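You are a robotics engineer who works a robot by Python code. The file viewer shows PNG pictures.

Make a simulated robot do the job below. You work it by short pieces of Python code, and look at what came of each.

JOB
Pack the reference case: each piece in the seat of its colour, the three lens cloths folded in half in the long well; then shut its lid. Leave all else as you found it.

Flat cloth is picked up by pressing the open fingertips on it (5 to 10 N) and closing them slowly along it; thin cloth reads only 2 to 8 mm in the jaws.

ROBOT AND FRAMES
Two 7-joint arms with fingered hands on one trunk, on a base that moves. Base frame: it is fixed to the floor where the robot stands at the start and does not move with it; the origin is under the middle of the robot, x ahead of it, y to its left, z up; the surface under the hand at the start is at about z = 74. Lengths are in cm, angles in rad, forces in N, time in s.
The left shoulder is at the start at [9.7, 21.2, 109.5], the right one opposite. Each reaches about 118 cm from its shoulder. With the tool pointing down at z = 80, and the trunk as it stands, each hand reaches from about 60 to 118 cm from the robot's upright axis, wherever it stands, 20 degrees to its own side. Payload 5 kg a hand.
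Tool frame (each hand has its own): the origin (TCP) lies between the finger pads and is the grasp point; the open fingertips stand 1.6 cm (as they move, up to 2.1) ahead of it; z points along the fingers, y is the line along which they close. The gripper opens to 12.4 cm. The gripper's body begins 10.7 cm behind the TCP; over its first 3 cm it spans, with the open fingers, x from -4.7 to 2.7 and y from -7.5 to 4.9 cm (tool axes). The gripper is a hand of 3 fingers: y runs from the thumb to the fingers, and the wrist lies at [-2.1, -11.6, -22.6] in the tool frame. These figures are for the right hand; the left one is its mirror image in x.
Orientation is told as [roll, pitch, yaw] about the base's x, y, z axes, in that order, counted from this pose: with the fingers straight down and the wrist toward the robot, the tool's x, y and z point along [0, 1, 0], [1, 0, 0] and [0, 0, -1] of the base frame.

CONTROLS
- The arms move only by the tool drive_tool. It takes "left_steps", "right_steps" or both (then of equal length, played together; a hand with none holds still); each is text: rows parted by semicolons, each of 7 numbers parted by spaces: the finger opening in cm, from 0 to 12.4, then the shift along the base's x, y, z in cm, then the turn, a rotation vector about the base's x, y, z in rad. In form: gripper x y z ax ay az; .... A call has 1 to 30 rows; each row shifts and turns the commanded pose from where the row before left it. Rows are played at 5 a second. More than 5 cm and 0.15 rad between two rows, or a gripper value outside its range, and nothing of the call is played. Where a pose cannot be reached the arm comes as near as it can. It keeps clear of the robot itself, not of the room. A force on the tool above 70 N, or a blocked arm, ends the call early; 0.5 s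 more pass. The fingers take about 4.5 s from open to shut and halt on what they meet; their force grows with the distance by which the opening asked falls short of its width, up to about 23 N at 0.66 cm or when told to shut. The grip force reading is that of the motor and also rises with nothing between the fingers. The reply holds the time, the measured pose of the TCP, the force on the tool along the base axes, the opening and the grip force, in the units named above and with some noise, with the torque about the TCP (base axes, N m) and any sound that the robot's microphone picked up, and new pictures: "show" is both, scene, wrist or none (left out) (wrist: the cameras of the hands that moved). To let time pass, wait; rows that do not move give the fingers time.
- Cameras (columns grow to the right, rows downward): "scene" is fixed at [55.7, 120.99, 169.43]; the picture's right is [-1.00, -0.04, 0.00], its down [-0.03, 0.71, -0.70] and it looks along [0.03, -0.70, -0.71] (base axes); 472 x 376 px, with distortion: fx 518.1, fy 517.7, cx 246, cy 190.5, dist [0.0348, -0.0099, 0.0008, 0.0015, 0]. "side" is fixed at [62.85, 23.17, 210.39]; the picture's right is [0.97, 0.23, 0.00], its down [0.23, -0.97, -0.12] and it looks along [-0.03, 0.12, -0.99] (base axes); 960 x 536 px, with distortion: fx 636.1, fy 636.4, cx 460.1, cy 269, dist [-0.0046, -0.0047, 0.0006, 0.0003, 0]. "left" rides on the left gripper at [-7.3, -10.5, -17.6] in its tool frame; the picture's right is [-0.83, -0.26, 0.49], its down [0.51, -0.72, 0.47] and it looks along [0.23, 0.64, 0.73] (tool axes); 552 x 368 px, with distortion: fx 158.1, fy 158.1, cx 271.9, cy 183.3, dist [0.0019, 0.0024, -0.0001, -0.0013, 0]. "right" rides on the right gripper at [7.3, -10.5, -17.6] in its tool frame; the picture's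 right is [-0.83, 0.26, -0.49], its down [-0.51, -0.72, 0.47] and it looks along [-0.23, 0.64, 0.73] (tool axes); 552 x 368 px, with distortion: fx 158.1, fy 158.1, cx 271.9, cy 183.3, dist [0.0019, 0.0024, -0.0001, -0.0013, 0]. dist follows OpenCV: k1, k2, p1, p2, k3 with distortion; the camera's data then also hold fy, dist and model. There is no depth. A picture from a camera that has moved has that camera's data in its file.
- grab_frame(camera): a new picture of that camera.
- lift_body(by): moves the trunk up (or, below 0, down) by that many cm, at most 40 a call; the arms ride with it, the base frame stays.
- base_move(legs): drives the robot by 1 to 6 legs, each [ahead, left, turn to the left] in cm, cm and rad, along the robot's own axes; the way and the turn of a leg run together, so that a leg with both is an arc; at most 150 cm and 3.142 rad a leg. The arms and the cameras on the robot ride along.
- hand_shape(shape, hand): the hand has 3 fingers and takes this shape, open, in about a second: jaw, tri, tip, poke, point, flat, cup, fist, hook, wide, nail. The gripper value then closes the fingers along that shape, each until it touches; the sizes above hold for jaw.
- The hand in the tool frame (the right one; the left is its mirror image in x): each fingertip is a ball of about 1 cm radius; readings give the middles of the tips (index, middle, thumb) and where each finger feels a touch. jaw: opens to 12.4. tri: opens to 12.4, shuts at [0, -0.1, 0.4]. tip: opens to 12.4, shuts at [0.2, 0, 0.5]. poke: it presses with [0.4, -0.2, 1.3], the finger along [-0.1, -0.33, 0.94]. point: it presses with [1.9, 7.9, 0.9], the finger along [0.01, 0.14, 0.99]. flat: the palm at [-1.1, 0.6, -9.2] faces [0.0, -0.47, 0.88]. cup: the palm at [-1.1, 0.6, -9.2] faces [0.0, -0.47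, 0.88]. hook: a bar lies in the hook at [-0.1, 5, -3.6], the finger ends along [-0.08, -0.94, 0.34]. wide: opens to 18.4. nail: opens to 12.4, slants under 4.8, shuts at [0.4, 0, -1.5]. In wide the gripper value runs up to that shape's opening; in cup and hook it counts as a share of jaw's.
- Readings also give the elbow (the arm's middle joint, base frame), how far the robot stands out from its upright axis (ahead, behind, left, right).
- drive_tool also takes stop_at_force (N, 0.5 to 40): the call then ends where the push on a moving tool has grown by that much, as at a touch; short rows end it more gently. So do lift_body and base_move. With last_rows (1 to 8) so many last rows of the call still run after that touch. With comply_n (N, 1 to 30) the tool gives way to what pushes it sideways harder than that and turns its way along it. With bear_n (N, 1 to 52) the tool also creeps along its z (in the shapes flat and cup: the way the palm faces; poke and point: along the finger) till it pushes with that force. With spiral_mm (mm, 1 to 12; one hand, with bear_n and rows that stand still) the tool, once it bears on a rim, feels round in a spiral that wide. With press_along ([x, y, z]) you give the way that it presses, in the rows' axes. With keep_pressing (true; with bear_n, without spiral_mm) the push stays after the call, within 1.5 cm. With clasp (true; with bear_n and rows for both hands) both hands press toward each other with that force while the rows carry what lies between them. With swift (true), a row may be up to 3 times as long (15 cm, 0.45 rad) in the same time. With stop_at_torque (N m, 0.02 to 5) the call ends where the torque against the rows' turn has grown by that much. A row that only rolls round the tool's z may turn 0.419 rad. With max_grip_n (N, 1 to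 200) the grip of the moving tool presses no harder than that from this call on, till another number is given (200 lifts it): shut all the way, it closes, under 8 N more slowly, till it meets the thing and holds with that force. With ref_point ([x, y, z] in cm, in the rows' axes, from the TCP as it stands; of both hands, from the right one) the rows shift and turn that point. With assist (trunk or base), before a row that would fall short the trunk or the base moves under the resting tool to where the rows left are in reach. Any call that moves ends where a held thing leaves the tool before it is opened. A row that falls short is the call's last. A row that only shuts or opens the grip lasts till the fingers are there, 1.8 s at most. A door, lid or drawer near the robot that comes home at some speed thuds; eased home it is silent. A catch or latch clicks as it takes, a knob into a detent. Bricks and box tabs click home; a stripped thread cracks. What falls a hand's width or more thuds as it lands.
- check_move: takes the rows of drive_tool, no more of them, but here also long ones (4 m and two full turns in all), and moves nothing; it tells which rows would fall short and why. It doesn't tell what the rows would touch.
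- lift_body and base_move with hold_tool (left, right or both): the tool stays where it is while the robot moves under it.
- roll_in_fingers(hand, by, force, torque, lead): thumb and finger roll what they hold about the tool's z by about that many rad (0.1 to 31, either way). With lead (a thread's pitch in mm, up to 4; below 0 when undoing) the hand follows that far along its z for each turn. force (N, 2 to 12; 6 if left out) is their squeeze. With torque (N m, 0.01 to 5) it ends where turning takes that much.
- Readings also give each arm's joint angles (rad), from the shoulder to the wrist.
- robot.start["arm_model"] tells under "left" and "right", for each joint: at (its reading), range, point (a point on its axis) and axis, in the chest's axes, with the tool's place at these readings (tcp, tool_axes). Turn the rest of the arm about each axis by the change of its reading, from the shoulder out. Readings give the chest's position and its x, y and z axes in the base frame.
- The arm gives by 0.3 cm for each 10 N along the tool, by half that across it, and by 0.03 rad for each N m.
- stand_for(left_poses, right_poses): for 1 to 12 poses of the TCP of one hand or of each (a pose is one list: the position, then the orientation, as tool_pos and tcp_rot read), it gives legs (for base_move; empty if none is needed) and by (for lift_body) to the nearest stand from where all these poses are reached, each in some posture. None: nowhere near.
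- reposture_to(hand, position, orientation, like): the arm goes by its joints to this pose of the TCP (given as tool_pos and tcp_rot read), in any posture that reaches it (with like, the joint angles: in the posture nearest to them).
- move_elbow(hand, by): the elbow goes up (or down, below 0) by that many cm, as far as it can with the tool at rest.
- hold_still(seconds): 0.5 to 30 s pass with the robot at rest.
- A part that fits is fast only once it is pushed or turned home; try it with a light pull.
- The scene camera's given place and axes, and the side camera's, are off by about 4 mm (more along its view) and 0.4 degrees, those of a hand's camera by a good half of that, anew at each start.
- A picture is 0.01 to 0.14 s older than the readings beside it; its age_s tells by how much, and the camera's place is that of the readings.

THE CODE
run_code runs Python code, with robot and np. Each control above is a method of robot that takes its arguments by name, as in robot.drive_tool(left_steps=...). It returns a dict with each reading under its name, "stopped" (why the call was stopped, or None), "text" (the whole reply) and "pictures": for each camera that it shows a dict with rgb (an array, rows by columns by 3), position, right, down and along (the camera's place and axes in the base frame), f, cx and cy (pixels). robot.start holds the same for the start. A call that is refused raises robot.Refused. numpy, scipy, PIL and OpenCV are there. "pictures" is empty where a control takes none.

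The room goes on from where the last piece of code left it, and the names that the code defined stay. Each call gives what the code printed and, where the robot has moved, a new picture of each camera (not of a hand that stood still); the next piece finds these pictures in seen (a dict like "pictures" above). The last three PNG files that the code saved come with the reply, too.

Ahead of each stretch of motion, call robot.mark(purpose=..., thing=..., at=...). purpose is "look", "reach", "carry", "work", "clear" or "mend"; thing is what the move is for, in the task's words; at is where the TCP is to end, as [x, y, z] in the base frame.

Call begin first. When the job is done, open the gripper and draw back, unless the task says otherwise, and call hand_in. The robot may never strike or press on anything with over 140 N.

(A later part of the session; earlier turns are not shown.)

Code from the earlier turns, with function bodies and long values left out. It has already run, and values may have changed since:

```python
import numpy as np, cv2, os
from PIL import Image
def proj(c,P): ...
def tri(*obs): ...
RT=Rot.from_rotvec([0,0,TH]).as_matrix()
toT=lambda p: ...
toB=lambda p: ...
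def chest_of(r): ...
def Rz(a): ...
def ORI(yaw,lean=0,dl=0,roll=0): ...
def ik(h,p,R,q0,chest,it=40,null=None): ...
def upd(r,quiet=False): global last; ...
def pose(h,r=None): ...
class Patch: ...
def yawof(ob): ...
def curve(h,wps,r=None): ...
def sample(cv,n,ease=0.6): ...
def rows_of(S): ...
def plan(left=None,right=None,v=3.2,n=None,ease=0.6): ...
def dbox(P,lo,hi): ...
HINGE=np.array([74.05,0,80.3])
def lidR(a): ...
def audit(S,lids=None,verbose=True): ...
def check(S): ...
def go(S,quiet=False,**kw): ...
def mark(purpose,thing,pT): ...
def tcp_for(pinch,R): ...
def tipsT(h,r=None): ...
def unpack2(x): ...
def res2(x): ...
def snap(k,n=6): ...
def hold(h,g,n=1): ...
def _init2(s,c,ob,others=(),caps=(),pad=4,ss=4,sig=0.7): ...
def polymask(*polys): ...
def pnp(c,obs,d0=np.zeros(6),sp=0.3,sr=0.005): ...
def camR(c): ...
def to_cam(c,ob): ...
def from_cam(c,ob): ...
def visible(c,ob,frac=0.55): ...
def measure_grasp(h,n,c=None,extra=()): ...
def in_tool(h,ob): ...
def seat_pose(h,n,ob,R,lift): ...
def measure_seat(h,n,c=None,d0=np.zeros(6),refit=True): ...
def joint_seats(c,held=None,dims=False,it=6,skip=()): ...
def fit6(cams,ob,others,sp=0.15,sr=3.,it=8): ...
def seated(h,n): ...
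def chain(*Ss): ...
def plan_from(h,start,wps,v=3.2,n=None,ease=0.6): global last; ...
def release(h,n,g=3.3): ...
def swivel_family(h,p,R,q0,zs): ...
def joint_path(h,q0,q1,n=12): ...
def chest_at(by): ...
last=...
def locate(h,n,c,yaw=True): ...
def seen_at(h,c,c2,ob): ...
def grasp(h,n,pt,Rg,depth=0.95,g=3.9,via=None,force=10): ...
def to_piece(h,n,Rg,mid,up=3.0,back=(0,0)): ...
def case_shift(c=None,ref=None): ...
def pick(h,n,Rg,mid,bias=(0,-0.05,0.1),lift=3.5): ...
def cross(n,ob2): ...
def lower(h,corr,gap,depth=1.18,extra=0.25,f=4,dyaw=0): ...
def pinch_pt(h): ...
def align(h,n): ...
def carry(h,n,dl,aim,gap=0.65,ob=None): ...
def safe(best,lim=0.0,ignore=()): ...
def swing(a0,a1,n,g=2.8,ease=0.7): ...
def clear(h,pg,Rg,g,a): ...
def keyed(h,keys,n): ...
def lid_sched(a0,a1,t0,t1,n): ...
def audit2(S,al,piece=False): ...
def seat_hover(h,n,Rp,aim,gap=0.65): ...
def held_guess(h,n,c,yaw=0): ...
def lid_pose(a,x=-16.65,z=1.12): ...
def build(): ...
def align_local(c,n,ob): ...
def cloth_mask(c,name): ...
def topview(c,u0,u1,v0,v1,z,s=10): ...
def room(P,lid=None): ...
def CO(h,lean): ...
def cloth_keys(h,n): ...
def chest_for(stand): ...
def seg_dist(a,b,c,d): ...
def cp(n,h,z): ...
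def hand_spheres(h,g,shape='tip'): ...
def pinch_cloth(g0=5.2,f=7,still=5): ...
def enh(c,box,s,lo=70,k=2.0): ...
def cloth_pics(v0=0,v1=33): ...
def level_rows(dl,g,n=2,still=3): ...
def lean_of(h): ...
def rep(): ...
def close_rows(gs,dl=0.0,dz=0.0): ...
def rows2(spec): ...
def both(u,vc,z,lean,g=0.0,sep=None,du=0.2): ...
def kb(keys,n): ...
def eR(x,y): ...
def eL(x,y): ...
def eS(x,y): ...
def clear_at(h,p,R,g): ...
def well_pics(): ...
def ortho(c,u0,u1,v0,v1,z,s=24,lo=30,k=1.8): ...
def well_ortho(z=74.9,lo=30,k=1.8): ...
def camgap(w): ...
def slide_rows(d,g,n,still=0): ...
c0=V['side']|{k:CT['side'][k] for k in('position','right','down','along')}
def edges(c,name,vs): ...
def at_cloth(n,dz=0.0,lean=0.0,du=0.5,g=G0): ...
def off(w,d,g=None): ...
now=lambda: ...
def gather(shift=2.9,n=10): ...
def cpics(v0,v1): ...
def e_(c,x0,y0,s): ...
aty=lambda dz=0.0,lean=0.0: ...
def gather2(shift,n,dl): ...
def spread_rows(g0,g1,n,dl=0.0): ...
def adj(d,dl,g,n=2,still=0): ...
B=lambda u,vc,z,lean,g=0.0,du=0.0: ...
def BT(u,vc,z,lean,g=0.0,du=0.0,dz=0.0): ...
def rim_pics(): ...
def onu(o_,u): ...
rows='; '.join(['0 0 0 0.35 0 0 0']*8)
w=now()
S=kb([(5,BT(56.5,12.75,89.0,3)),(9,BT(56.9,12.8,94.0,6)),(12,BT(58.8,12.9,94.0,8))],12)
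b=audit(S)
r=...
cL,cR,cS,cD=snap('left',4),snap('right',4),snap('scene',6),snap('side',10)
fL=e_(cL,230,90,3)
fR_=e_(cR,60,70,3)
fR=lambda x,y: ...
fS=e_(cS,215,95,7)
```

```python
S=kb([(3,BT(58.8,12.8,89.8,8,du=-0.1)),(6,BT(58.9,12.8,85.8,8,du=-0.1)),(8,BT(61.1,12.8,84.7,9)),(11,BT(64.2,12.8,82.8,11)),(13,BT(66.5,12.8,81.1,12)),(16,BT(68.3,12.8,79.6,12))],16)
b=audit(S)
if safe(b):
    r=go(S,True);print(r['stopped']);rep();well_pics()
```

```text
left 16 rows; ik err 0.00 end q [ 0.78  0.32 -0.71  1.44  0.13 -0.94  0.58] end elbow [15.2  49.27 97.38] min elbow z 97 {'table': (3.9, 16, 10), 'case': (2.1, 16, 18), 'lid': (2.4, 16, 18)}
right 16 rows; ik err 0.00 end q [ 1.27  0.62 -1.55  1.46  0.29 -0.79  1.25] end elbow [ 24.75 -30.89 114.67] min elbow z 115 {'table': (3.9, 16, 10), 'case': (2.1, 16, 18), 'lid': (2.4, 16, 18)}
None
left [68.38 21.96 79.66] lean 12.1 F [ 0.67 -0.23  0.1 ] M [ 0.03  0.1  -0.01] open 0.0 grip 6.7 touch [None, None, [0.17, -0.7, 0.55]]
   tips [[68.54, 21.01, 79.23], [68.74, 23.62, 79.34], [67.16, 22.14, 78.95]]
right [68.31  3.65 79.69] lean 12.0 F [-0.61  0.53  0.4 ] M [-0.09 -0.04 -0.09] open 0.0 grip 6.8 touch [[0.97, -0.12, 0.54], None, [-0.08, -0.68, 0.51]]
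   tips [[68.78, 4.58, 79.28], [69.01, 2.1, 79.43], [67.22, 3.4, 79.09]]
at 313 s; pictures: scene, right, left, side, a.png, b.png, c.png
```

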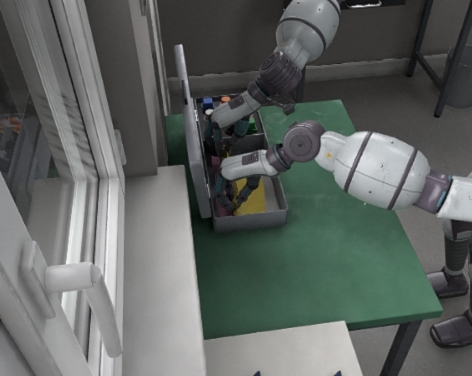

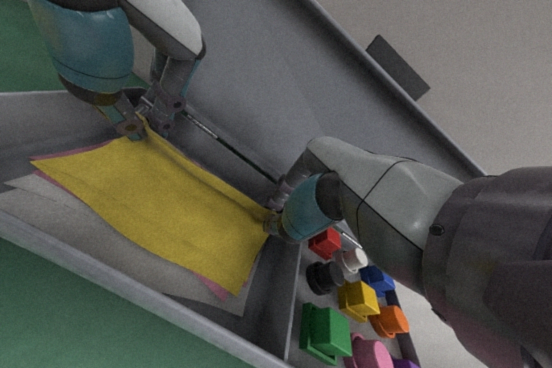

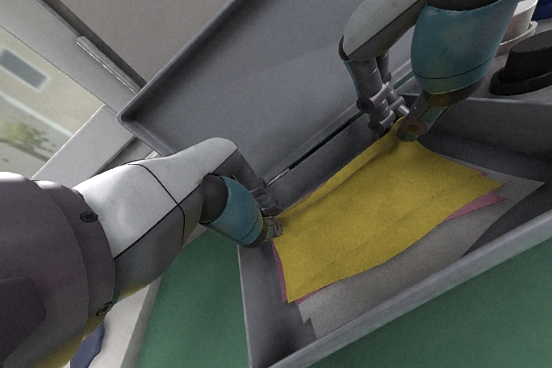

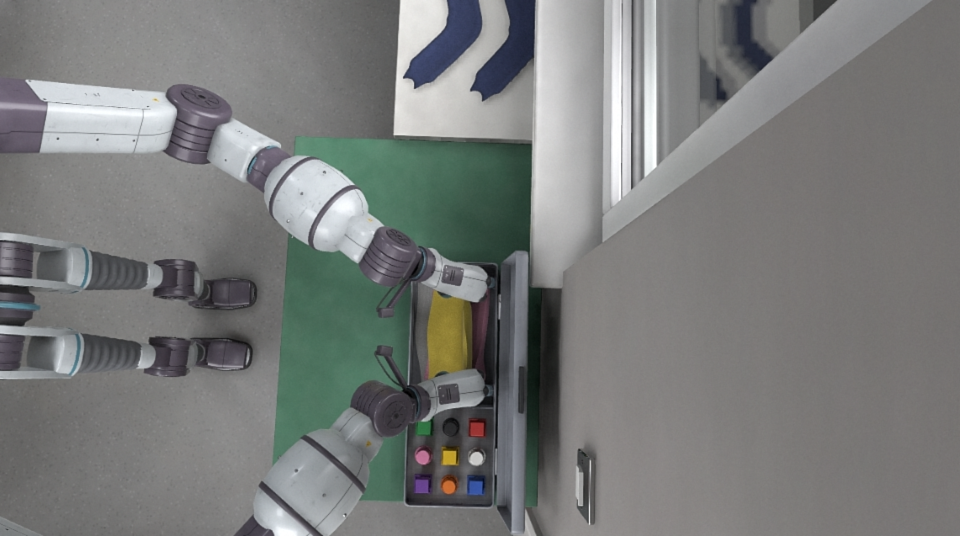

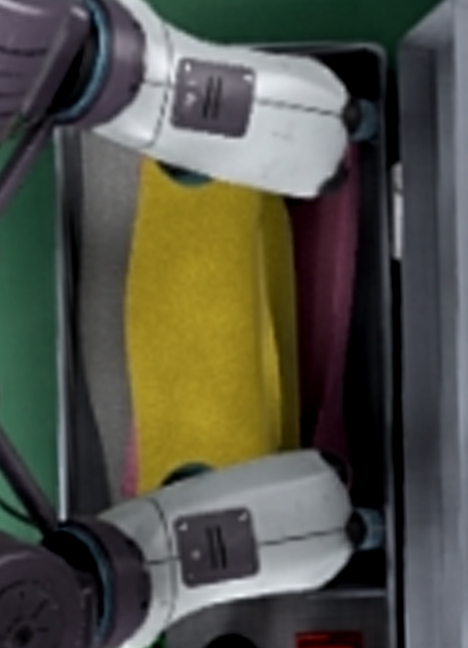

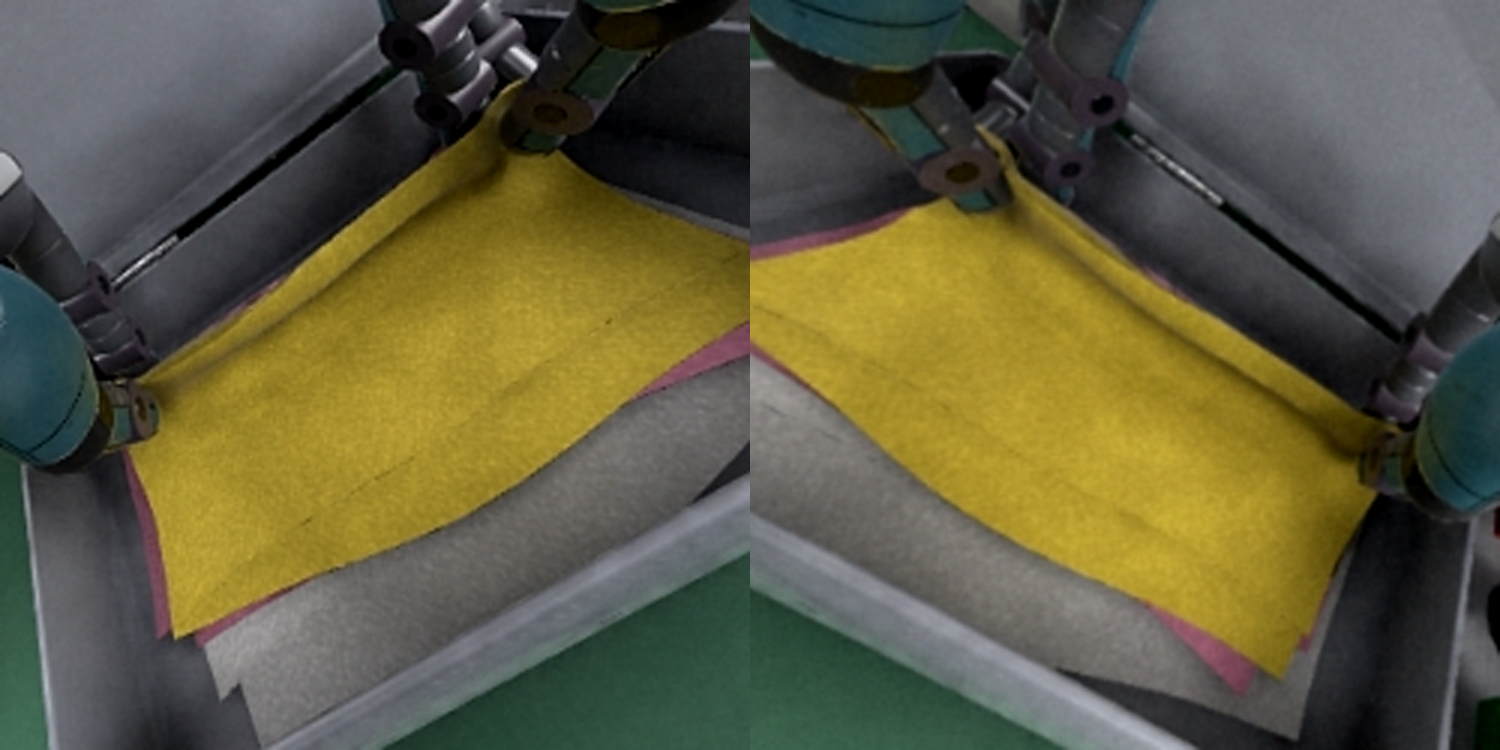

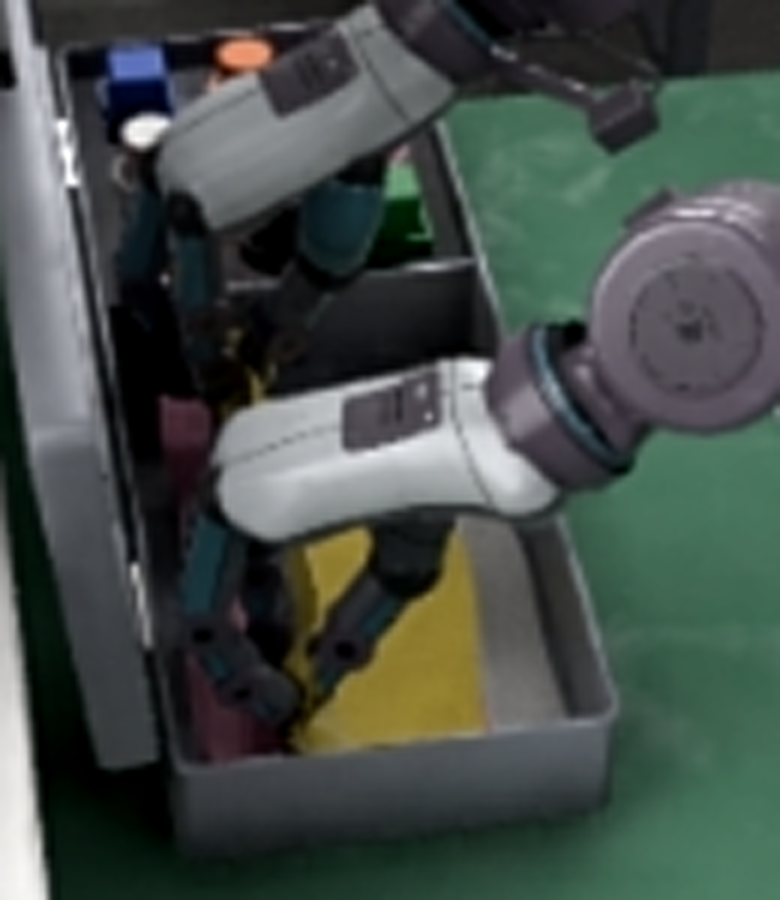

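```python
_room=room
CROT=0.55;CP0=np.array([65,-20.8,0.0])
def to_case(P): return (np.asarray(P)-CP0)@Rz(CROT)+CP0
def from_case(P): return (np.asarray(P)-CP0)@Rz(CROT).T+CP0
print(from_case([73.7,27.6,80]))
def room(P,lid=None):
    a=_room(P,lid);b_=_room(to_case(P),lid);a['case']=b_['case'];a['lid']=b_['lid'];return a
S=kb([(3,BT(68.9,12.8,79.8,15,1.5,du=-0.1)),(4,BT(69.0,12.8,80.0,16,1.6,du=-0.1)),(6,BT(69.3,12.8,81.6,17,1.7,du=-0.1)),(8,BT(68.6,12.8,84.3,16,2.0))],8)
b=audit(S)
if safe(b):
    mark('clear','yellow lens cloth',[68.6,22,84.3])
    r=go(S,True);print(r['stopped']);rep();well_pics();well_ortho(76.0,20,1.5)
```

```text
[73.23 27.68 80.  ]
left 8 rows; ik err 0.00 end q [ 0.78  0.34 -0.69  1.53  0.09 -0.97  0.6 ] end elbow [15.07 50.16 97.62] min elbow z 97 {'sill': (5.0, 7, 19), 'table': (3.8, 2, 10), 'case': (0.9, 5, 17), 'lid': (1.3, 3, 18)}
right 8 rows; ik err 0.00 end q [ 1.3   0.66 -1.53  1.55  0.23 -0.83  1.29] end elbow [ 24.41 -32.48 116.07] min elbow z 114 {'table': (3.8, 3, 10), 'case': (0.9, 5, 17), 'lid': (1.3, 3, 18)}
None
left [68.59 21.95 84.24] lean 16.2 F [ 0.59 -0.11 -0.2 ] M [ 0.    0.07 -0.01] open 2.07 grip 0.2 touch [None, None, [0.17, -0.7, 0.55]]
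   tips [[70.42, 20.8, 84.25], [70.87, 23.23, 84.48], [66.61, 22.25, 83.33]]
right [68.51  3.55 84.25] lean 16.0 F [-0.24  0.86 -0.1 ] M [-0.1  -0.06 -0.12] open 2.02 grip 0.0 touch [[0.97, -0.12, 0.54], None, [-0.08, -0.68, 0.51]]
   tips [[70.33, 4.69, 84.21], [70.68, 2.27, 84.42], [66.55, 3.21, 83.29]]
at 315 s; pictures: scene, right, left, side, b.png, c.png, a.png
```

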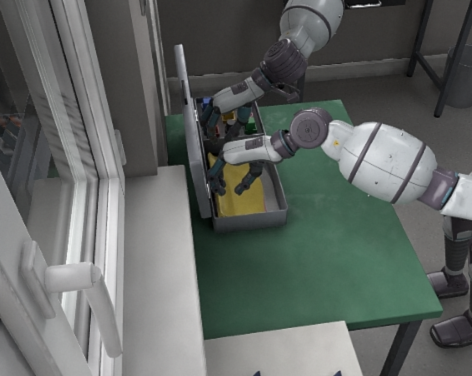

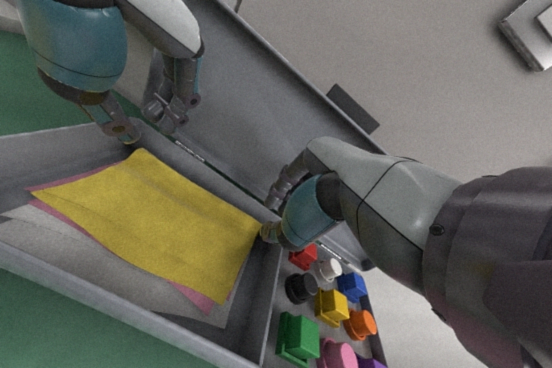

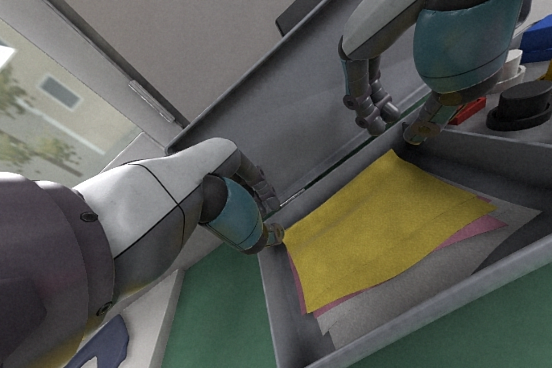

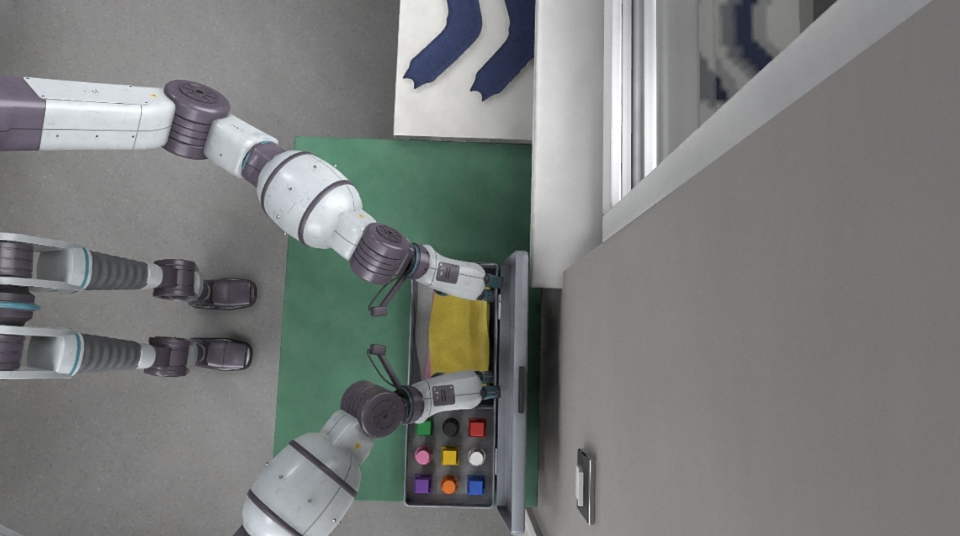

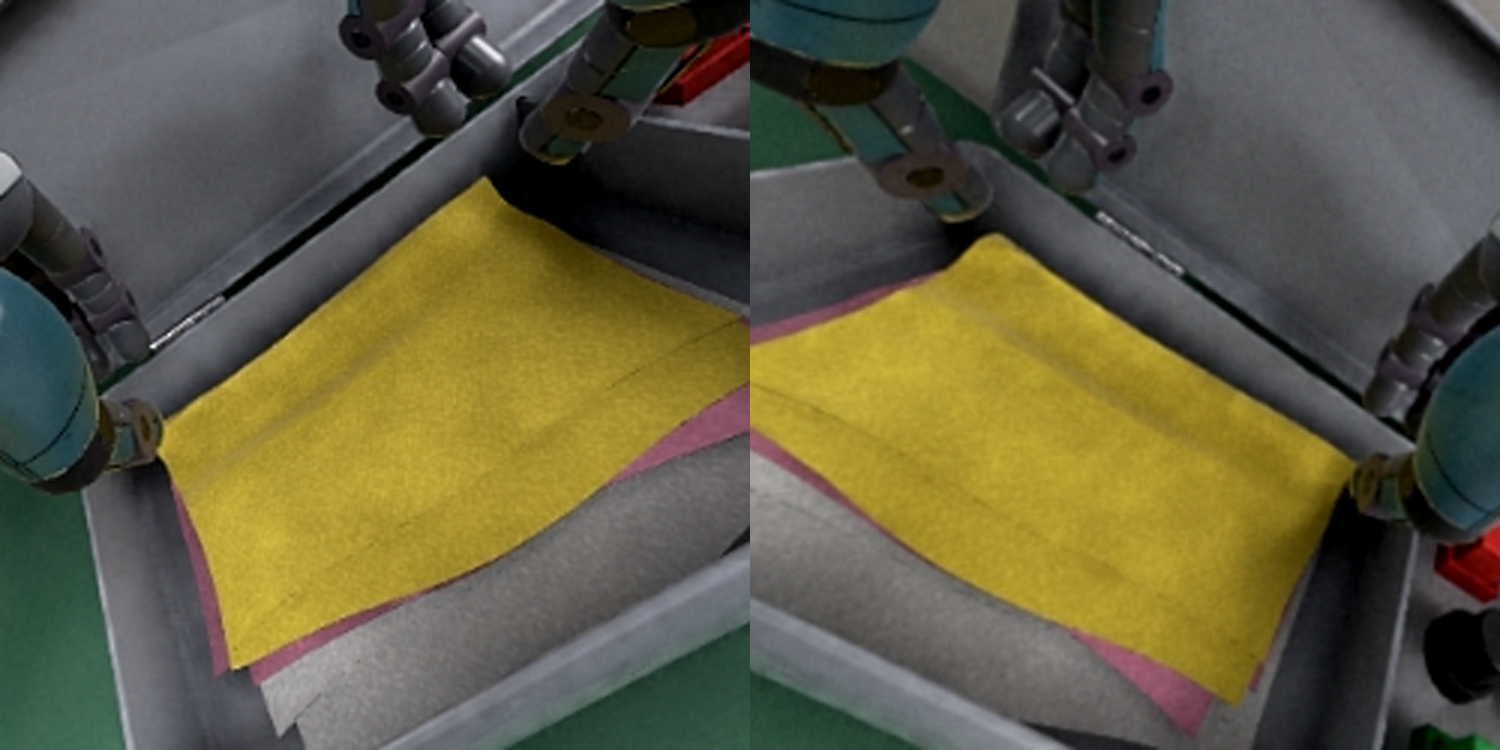

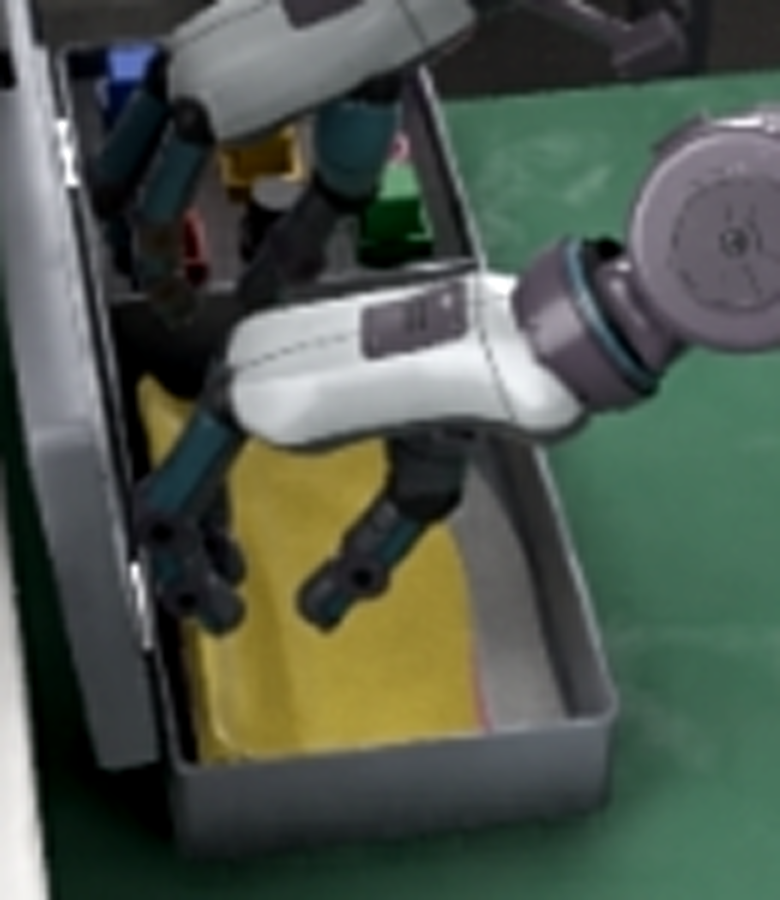

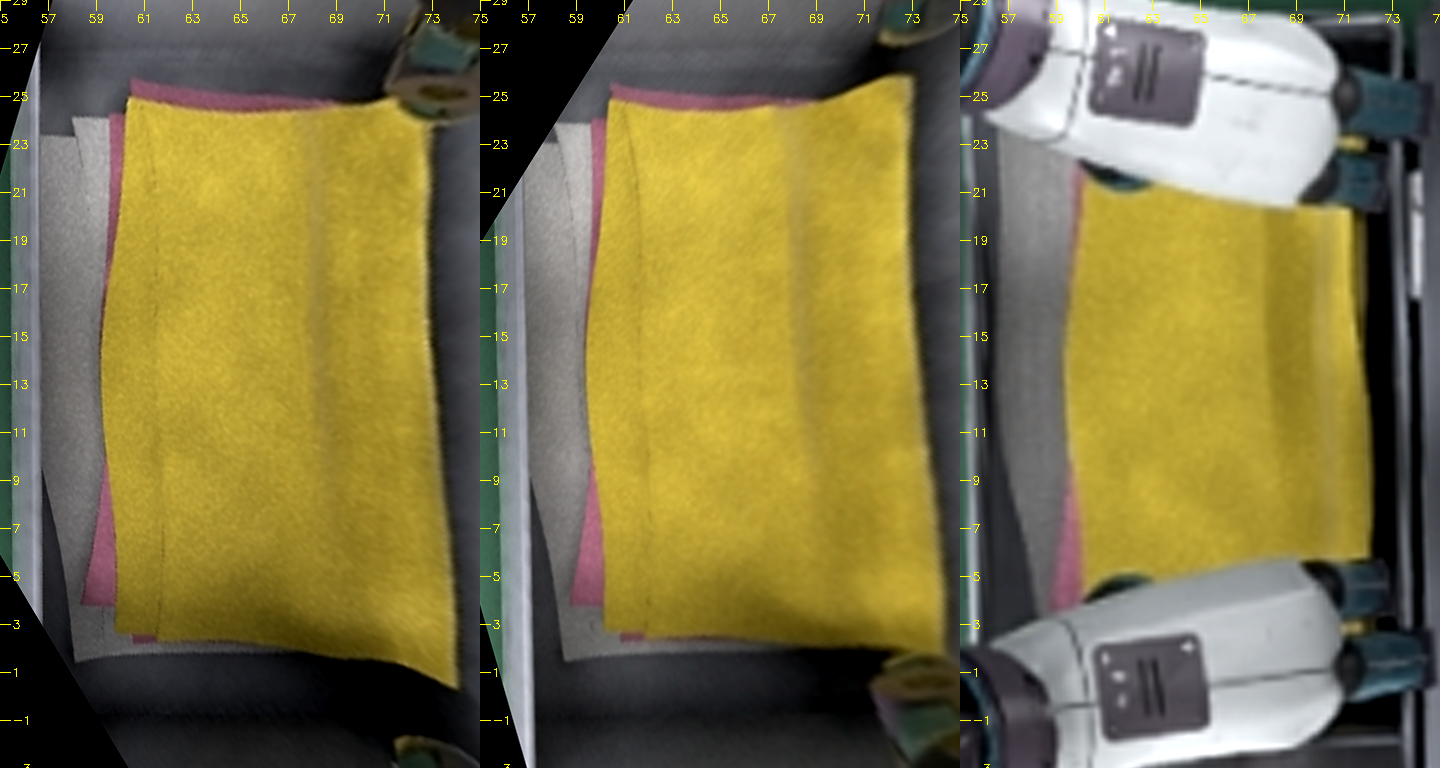

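```python
print(hand_spheres('right',2.0,'jaw').round(2))
cL,cR,cS,cD=snap('left',6),snap('right',6),snap('scene',6),snap('side',10)
Image.fromarray(np.hstack([enh(cR,(300,60,410,160),7,20,1.6),enh(cL,(250,0,360,100),7,20,1.6)])).save('a.png')
Image.fromarray(enh(cD,(490,345,550,435),8,20,1.6)).save('b.png')
Image.fromarray(enh(cS,(160,30,230,140),7,20,1.5)).save('c.png')
```

```text
[[ -2.1  -11.6  -22.6    5.7 ]
 [ -2.3   -7.5  -17.     3.6 ]
 [ -1.3   -4.   -14.     3.4 ]
 [ -2.2   -1.   -12.5    2.3 ]
 [  0.3   -1.   -12.5    2.3 ]
 [ -2.2    2.3  -10.5    2.2 ]
 [  0.3    2.3  -10.5    2.2 ]
 [  0.4   -3.59  -8.     2.25]
 [  7.6  -10.9  -18.3    2.  ]
 [  3.5   -9.   -17.5    1.2 ]
 [  0.    -1.95   0.4    0.95]
 [  0.    -2.56  -1.7    1.3 ]
 [  0.2   -3.18  -4.8    1.6 ]
 [  0.2    1.95   0.45   0.95]
 [  0.4    2.66  -1.6    1.15]
 [  0.8    3.77  -4.3    1.2 ]
 [  0.9    3.78  -7.     1.15]
 [ -1.6    1.95   0.5    0.95]
 [ -2.     3.41  -1.8    1.2 ]
 [ -2.1    4.92  -4.5    1.3 ]]
at 315 s; pictures: a.png, b.png, c.png
```

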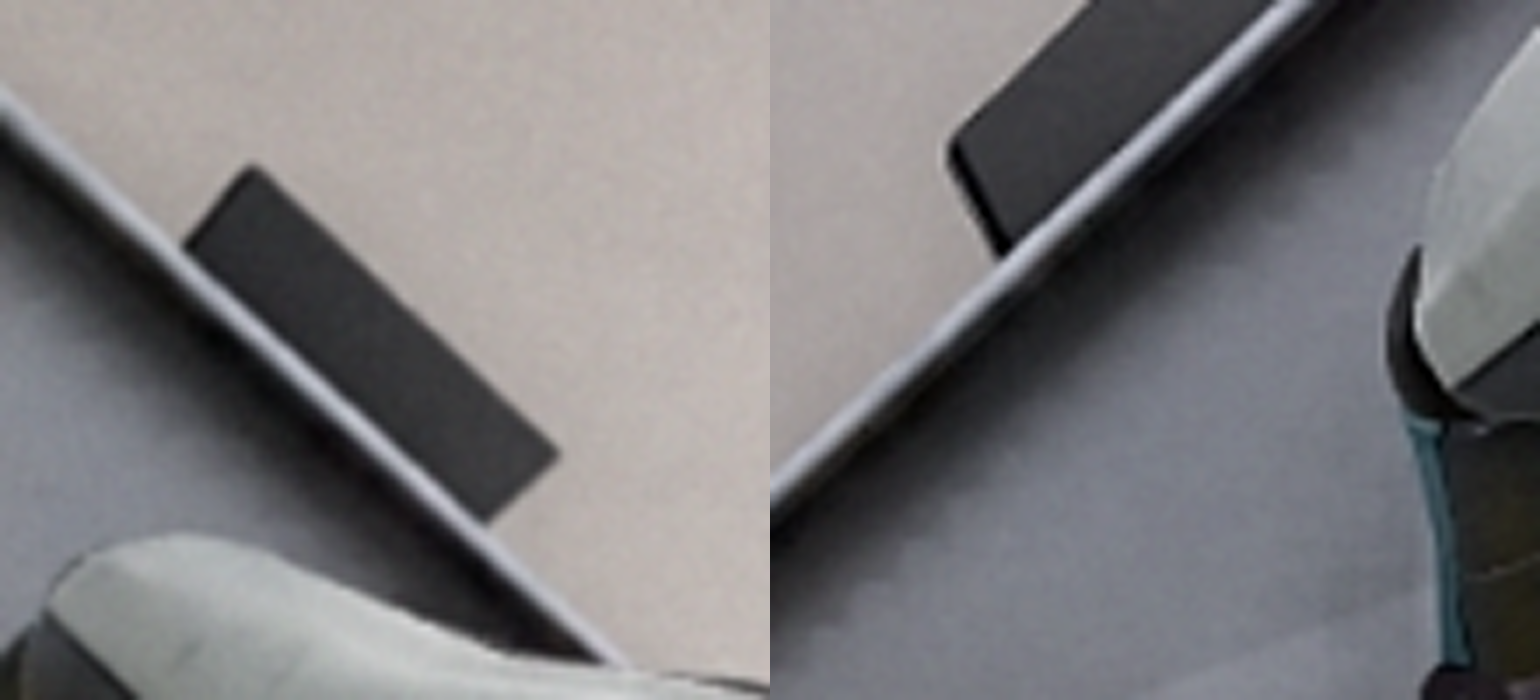

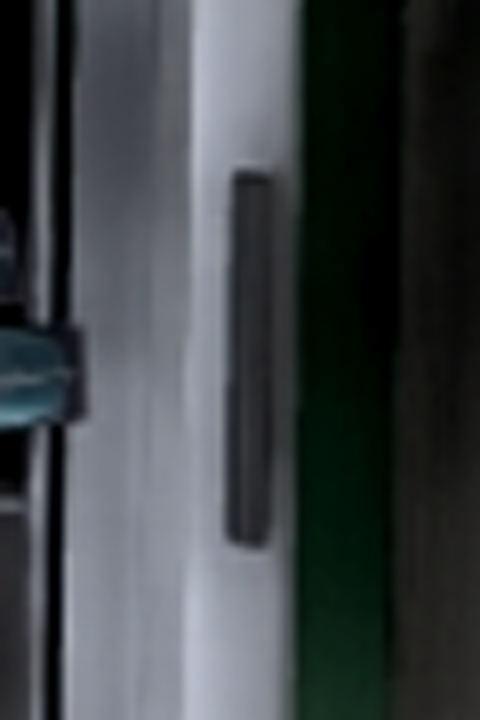

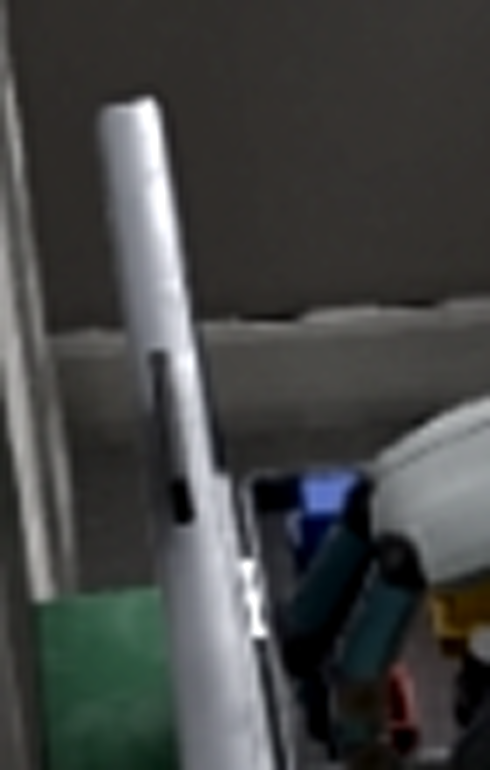

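```python
fR=e_(cR,300,60,7);fL=e_(cL,250,0,7);fD=e_(cD,490,345,8);fS=e_(cS,160,30,7)
A=tri(fR(253,163),fL(180,148),fD(235,172),fS(186,478));Bq=tri(fR(562,455),fD(229,545),fS(166,352));print(A,Bq)
print(tri(fR(253,163),fL(180,148)),tri(fR(253,163),fD(235,172)))
for P in (A[0],Bq[0]): print('lid frame',((to_case(P)-HINGE)@lidR(95.6)).round(2))
# where the model's tab corners fall in the right camera
for v in (7.5,-0.3):
    P=from_case(HINGE+lidR(95.6)@np.array([-20.1,v,0.6]));print(P.round(2),((proj(cR,P)[0]-[300,60]+.5)*7).round(0))
```

```text
(array([ 76.37,   7.65, 100.09]), [0.2, 0.21, 0.09, 0.16]) (array([ 76.54,  -0.03, 100.09]), [0.17, 0.25, 0.18])
(array([ 74.99,   7.94, 100.  ]), [0.01, 0.01]) (array([ 76.29,   7.73, 100.14]), [0.12, 0.12])
lid frame [-19.95   7.54   0.65]
lid frame [-19.96  -0.14   0.74]
[ 76.34   7.61 100.25] [268. 167.]
[ 76.41  -0.19 100.25] [579. 465.]
at 315 s; pictures: none, as the robot has not moved
```

```python
VT=3.9;RC=19.2
def sched(a):
    lean=np.interp(a,[-6,0,20,45,70,95.6],[52,50,38,23,12,4]);g=np.interp(a,[-6,0,20,45,70,88,95.6],[4.0,4.0,3.5,2.8,2.1,1.9,2.5]);return lean,g
def tab_pose(a,zt=-0.45,rc=RC):
    lean,g=sched(a);R=Rz(CROT)@ORI(0,lean)
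    th=from_case(HINGE+lidR(a)@np.array([-rc,VT,zt]))
    return th-R@np.array([0,-(g/2+1.0),0.35]),R,g
def dense(sp,i,j,n=4): return np.array([sp[i]*(1-t)+sp[j]*t for t in np.linspace(0,1,n)])
def lid_window(p,R,g):
    sp=hand_spheres('right',g,'jaw');sp[10,3]=1.0
    th=np.r_[dense(sp,10,11,6),dense(sp,11,12)];fi=np.r_[dense(sp,13,14),dense(sp,14,15),dense(sp,17,18),dense(sp,18,19)]
    def d(s,a): return (room(p+s[:,:3]@R.T,a)['lid']-s[:,3]).min()
    As=np.arange(-8,100,0.25);dt=np.array([d(th,a) for a in As]);df=np.array([d(fi,a) for a in As])
    a0=np.degrees(np.arctan2((p-HINGE)[2],-(p-HINGE)[0]))
    ok=(dt>0)&(df>0)&(abs(As-a0)<14)
    return (As[ok].min(),As[ok].max()) if ok.any() else None
for a in (95.6,90,85,78,70,60,45,30,20,10,0,-2,-4):
    p,R,g=tab_pose(a);c=clear_at('right',p,R,g);c.pop('lid',None)
    print(a,p.round(1),np.round(sched(a),1),lid_window(p,R,g),c)
```

```text
95.6 [ 77.5   4.  100. ] [4.  2.5] (np.float64(95.75), np.float64(99.25)) {'wall': (1.1, 19)}
90 [ 75.3   4.  100.1] [5.7 2.1] (np.float64(90.25), np.float64(92.5)) {}
85 [ 73.6   4.  100. ] [7.3 1.9] (np.float64(85.25), np.float64(99.75)) {}
78 [71.3  4.  99.7] [9.5 2. ] (np.float64(78.0), np.float64(95.75)) {}
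70 [68.8  3.9 99. ] [12.   2.1] (np.float64(60.25), np.float64(88.0)) {}
60 [65.8  3.9 97.7] [16.4  2.4] (np.float64(60.25), np.float64(78.5)) {}
45 [62.   3.9 94.8] [23.   2.8] (np.float64(46.0), np.float64(47.25)) {}
30 [59.   3.8 91.2] [32.   3.2] (np.float64(31.25), np.float64(32.75)) {}
20 [57.6  3.8 88.4] [38.   3.5] (np.float64(21.75), np.float64(23.0)) {}
10 [56.7  3.8 85.4] [44.   3.8] (np.float64(12.0), np.float64(13.0)) {'case': (2.4, 10)}
0 [56.3  3.8 82.4] [50.  4.] (np.float64(2.5), np.float64(3.0)) {'case': (0.4, 10)}
-2 [56.3  3.8 81.7] [50.7  4. ] None {'case': (0.4, 10)}
-4 [56.3  3.8 81.1] [51.3  4. ] None {'case': (0.4, 10)}
at 315 s; pictures: none, as the robot has not moved
```

```python
def sched(a):
    lean=np.interp(a,[-6,0,20,45,70,95.6],[51,50,38,24,14,9]);g=np.interp(a,[-6,0,20,45,70,88,95.6],[4.6,4.6,3.8,2.9,2.1,2.0,2.6]);return lean,g
pT,RTab,gT=tab_pose(95.6,zt=-1.1);print(pT,lid_window(pT,RTab,gT),clear_at('right',pT,RTab,gT))
N=17
S={'right':keyed('right',[(3,(67.3,3.6,90.0),ORI(5,14),2.2),(7,(68.2,3.8,99.0),ORI(1,11),2.6),(10,(72.3,3.9,103.4),RTab,2.6),(13,pT+[0.15,0,2.9],RTab,2.6),(N,pT,RTab,2.6)],N),
   'left':keyed('left',[(3,(65.0,23.5,87.5),CO('left',15),2.8),(12,(43.0,33.0,94.0),CO('left',12),7.0),(N,(42.0,33.5,94.0),CO('left',12),7.5)],N)}
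print([rows_of(L)[1] for L in S.values()]);b=audit(S);check(S)
# the closing arc, checked from the same start
def arc(a0,a1,n,start=None,ease=True):
    t=np.linspace(0,1,n+1);s=(3*t**2-2*t**3)*0.5+0.5*t if ease else t
    out=[]
    for a in a0+(a1-a0)*s:
        out.append(tab_pose(a,zt=np.interp(a,[86,95.6],[-0.45,-1.1]),rc=np.interp(a,[0,25],[19.45,RC])))
    return out
Aall=arc(95.6,-3,30);q=np.array(last['right_joint angles']);ch=chest_of(last)
for i,(p,R,g) in enumerate(S['right']+Aall):
    q,e,pts=ik('right',toB(p),RT@R,q,ch)
    if i%4==0 or e>0.05: print(i,p.round(1),'err %.2f'%e,q.round(2),toT(pts)[3].round(0),toT(pts)[5].round(0))
```

```text
[ 76.81   4.01 100.22] (np.float64(93.75), np.float64(97.5)) {'wall': (2.1, 19), 'lid': (0.6, 10)}
[np.True_, np.True_]
right 17 rows; ik err 0.00 end q [ 1.53  0.57 -1.45  1.41  0.67 -1.01  1.06] end elbow [ 30.01 -28.83 124.4 ] min elbow z 116 {'wall': (2.0, 13, 19), 'case': (4.0, 0, 17), 'lid': (0.6, 17, 10)}
left 17 rows; ik err 0.00 end q [ 0.39  0.77 -0.5   2.32  0.23 -1.29  0.71] end elbow [ -2.55  68.12 100.65] min elbow z 97 {'sill': (5.2, 0, 19), 'case': (3.9, 0, 17), 'lid': (2.8, 0, 19)}
check: every row is in reach
left fingertips at the last pose, as now bent (base frame): [[36.8, 40.2, 93.9], [36.8, 42.7, 94.0], [32.8, 40.9, 93.3]]
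right fingertips at the last pose, as now bent (base frame): [[76.4, 20.0, 100.0], [76.9, 17.5, 100.1], [72.7, 18.3, 99.5]]
0 [68.5  3.6 84.2] err 0.00 [ 1.29  0.66 -1.53  1.56  0.23 -0.84  1.29] [ 24. -32. 116.] [ 52.  -0. 103.]
4 [67.4  3.6 92.2] err 0.00 [ 1.38  0.7  -1.5   1.68  0.39 -1.    1.26] [ 25. -34. 120.] [ 51.   1. 112.]
8 [ 69.1   3.8 100.9] err 0.00 [ 1.5   0.69 -1.46  1.68  0.59 -1.12  1.18] [ 27. -34. 124.] [ 54.   2. 121.]
12 [ 76.1   4.  103.3] err 0.00 [ 1.56  0.59 -1.44  1.46  0.7  -1.06  1.05] [ 30. -30. 126.] [ 61.   2. 124.]
16 [ 76.8   4.  100.6] err 0.00 [ 1.53  0.57 -1.45  1.42  0.68 -1.02  1.05] [ 30. -29. 125.] [ 62.   2. 121.]
20 [ 75.6   4.  100.2] err 0.00 [ 1.52  0.59 -1.46  1.46  0.64 -1.03  1.09] [ 29. -30. 124.] [ 60.   2. 120.]
24 [72.1  4.  99.9] err 0.00 [ 1.49  0.65 -1.46  1.6   0.55 -1.06  1.18] [ 28. -32. 124.] [ 56.   2. 120.]
28 [67.6  3.9 98.6] err 0.00 [ 1.44  0.71 -1.47  1.75  0.41 -1.1   1.29] [ 25. -35. 122.] [ 51.   2. 117.]
32 [63.3  3.9 96. ] err 0.00 [ 1.34  0.76 -1.49  1.88  0.16 -1.13  1.44] [ 23. -37. 119.] [ 44.   2. 113.]
36 [59.8  3.9 92.3] err 0.00 [ 1.22  0.79 -1.51  1.94 -0.15 -1.15  1.59] [ 20. -37. 116.] [ 38.   2. 106.]
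40 [57.5  3.8 88.2] err 0.00 [ 1.1   0.78 -1.55  1.92 -0.48 -1.17  1.75] [ 17. -37. 112.] [34.  1. 99.]
44 [56.4  3.8 84.4] err 0.00 [ 1.01  0.75 -1.57  1.83 -0.74 -1.19  1.89] [ 16. -36. 109.] [32.  1. 92.]
48 [56.2  3.8 81.6] err 0.00 [ 0.97  0.71 -1.59  1.74 -0.88 -1.21  1.99] [ 15. -35. 107.] [32.  1. 87.]
at 315 s; pictures: scene, side
```

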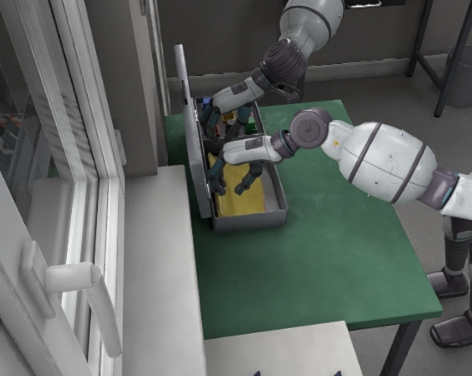

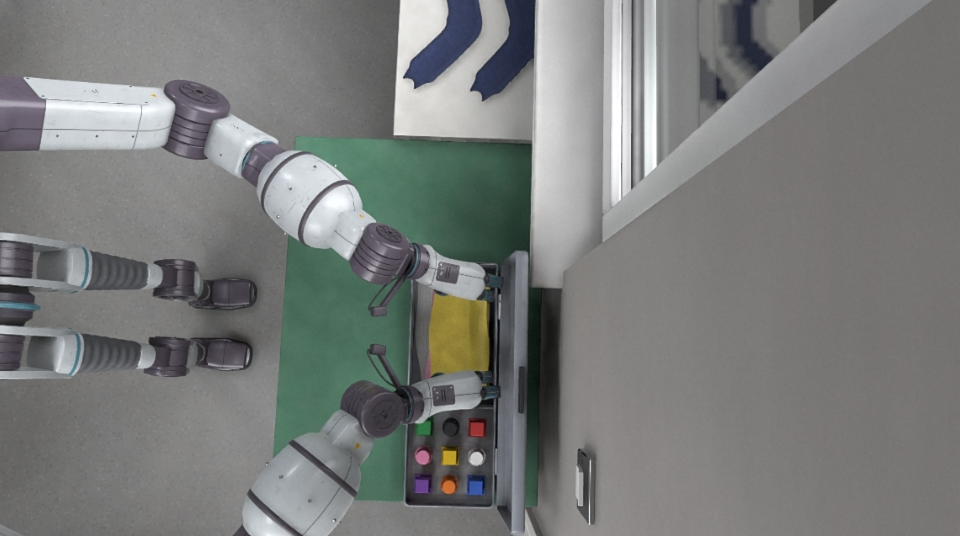

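```python
pT,RTab,gT=tab_pose(95.6,zt=-1.1,rc=18.9)
S={'right':keyed('right',[(3,(67.3,3.6,90.0),ORI(5,14),2.2),(7,(68.2,3.8,99.0),ORI(1,11),2.6),(10,(72.3,3.9,103.4),RTab,2.6),(13,pT+[0.15,0,3.1],RTab,2.6),(N,pT,RTab,2.6)],N),
   'left':S['left']}
b=audit(S)
def lid_pics():
    cR,cS,cD=snap('right',6),snap('scene',8),snap('side',6);p=pose('right')[0]
    Image.fromarray(enh(cR,(200,150,340,280),6,15,1.5)).save('a.png')
    for c,nm,s,hw in ((cS,'b.png',8,50),(cD,'c.png',6,70)):
        x,y=proj(c,p)[0].astype(int);Image.fromarray(enh(c,(max(x-hw,0),max(y-hw,0),x+hw,y+hw),s,15,1.5)).save(nm)
if safe(b):
    mark('reach','lid of the reference case',pT)
    r=go(S,True);print(r['stopped']);rep();lid_pics()
```

```text
right 17 rows; ik err 0.00 end q [ 1.53  0.57 -1.46  1.41  0.67 -1.01  1.06] end elbow [ 29.98 -28.81 124.26] min elbow z 116 {'wall': (2.0, 13, 19), 'case': (4.0, 0, 17), 'lid': (0.4, 17, 10)}
left 17 rows; ik err 0.00 end q [ 0.39  0.77 -0.5   2.32  0.23 -1.29  0.71] end elbow [ -2.55  68.12 100.65] min elbow z 97 {'sill': (5.2, 0, 19), 'case': (3.9, 0, 17), 'lid': (2.8, 0, 19)}
None
left [42.02 33.53 94.04] lean 11.8 F [ 0.59 -0.11  0.  ] M [ 0.02  0.09 -0.02] open 7.28 grip 0.1 touch [None, None, [0.17, -0.7, 0.55]]
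   tips [[46.56, 32.06, 94.44], [46.82, 34.35, 94.51], [37.44, 34.14, 92.74]]
right [76.87  4.01 99.91] lean 9.1 F [-0.65  0.33  0.7 ] M [-0.05 -0.02 -0.04] open 2.52 grip 0.1 touch [[0.97, -0.12, 0.54], None, [-0.08, -0.68, 0.51]]
   tips [[79.05, 4.9, 99.8], [79.15, 2.44, 99.81], [74.69, 3.89, 99.15]]
at 318 s; pictures: scene, right, left, side, a.png, b.png, c.png
```

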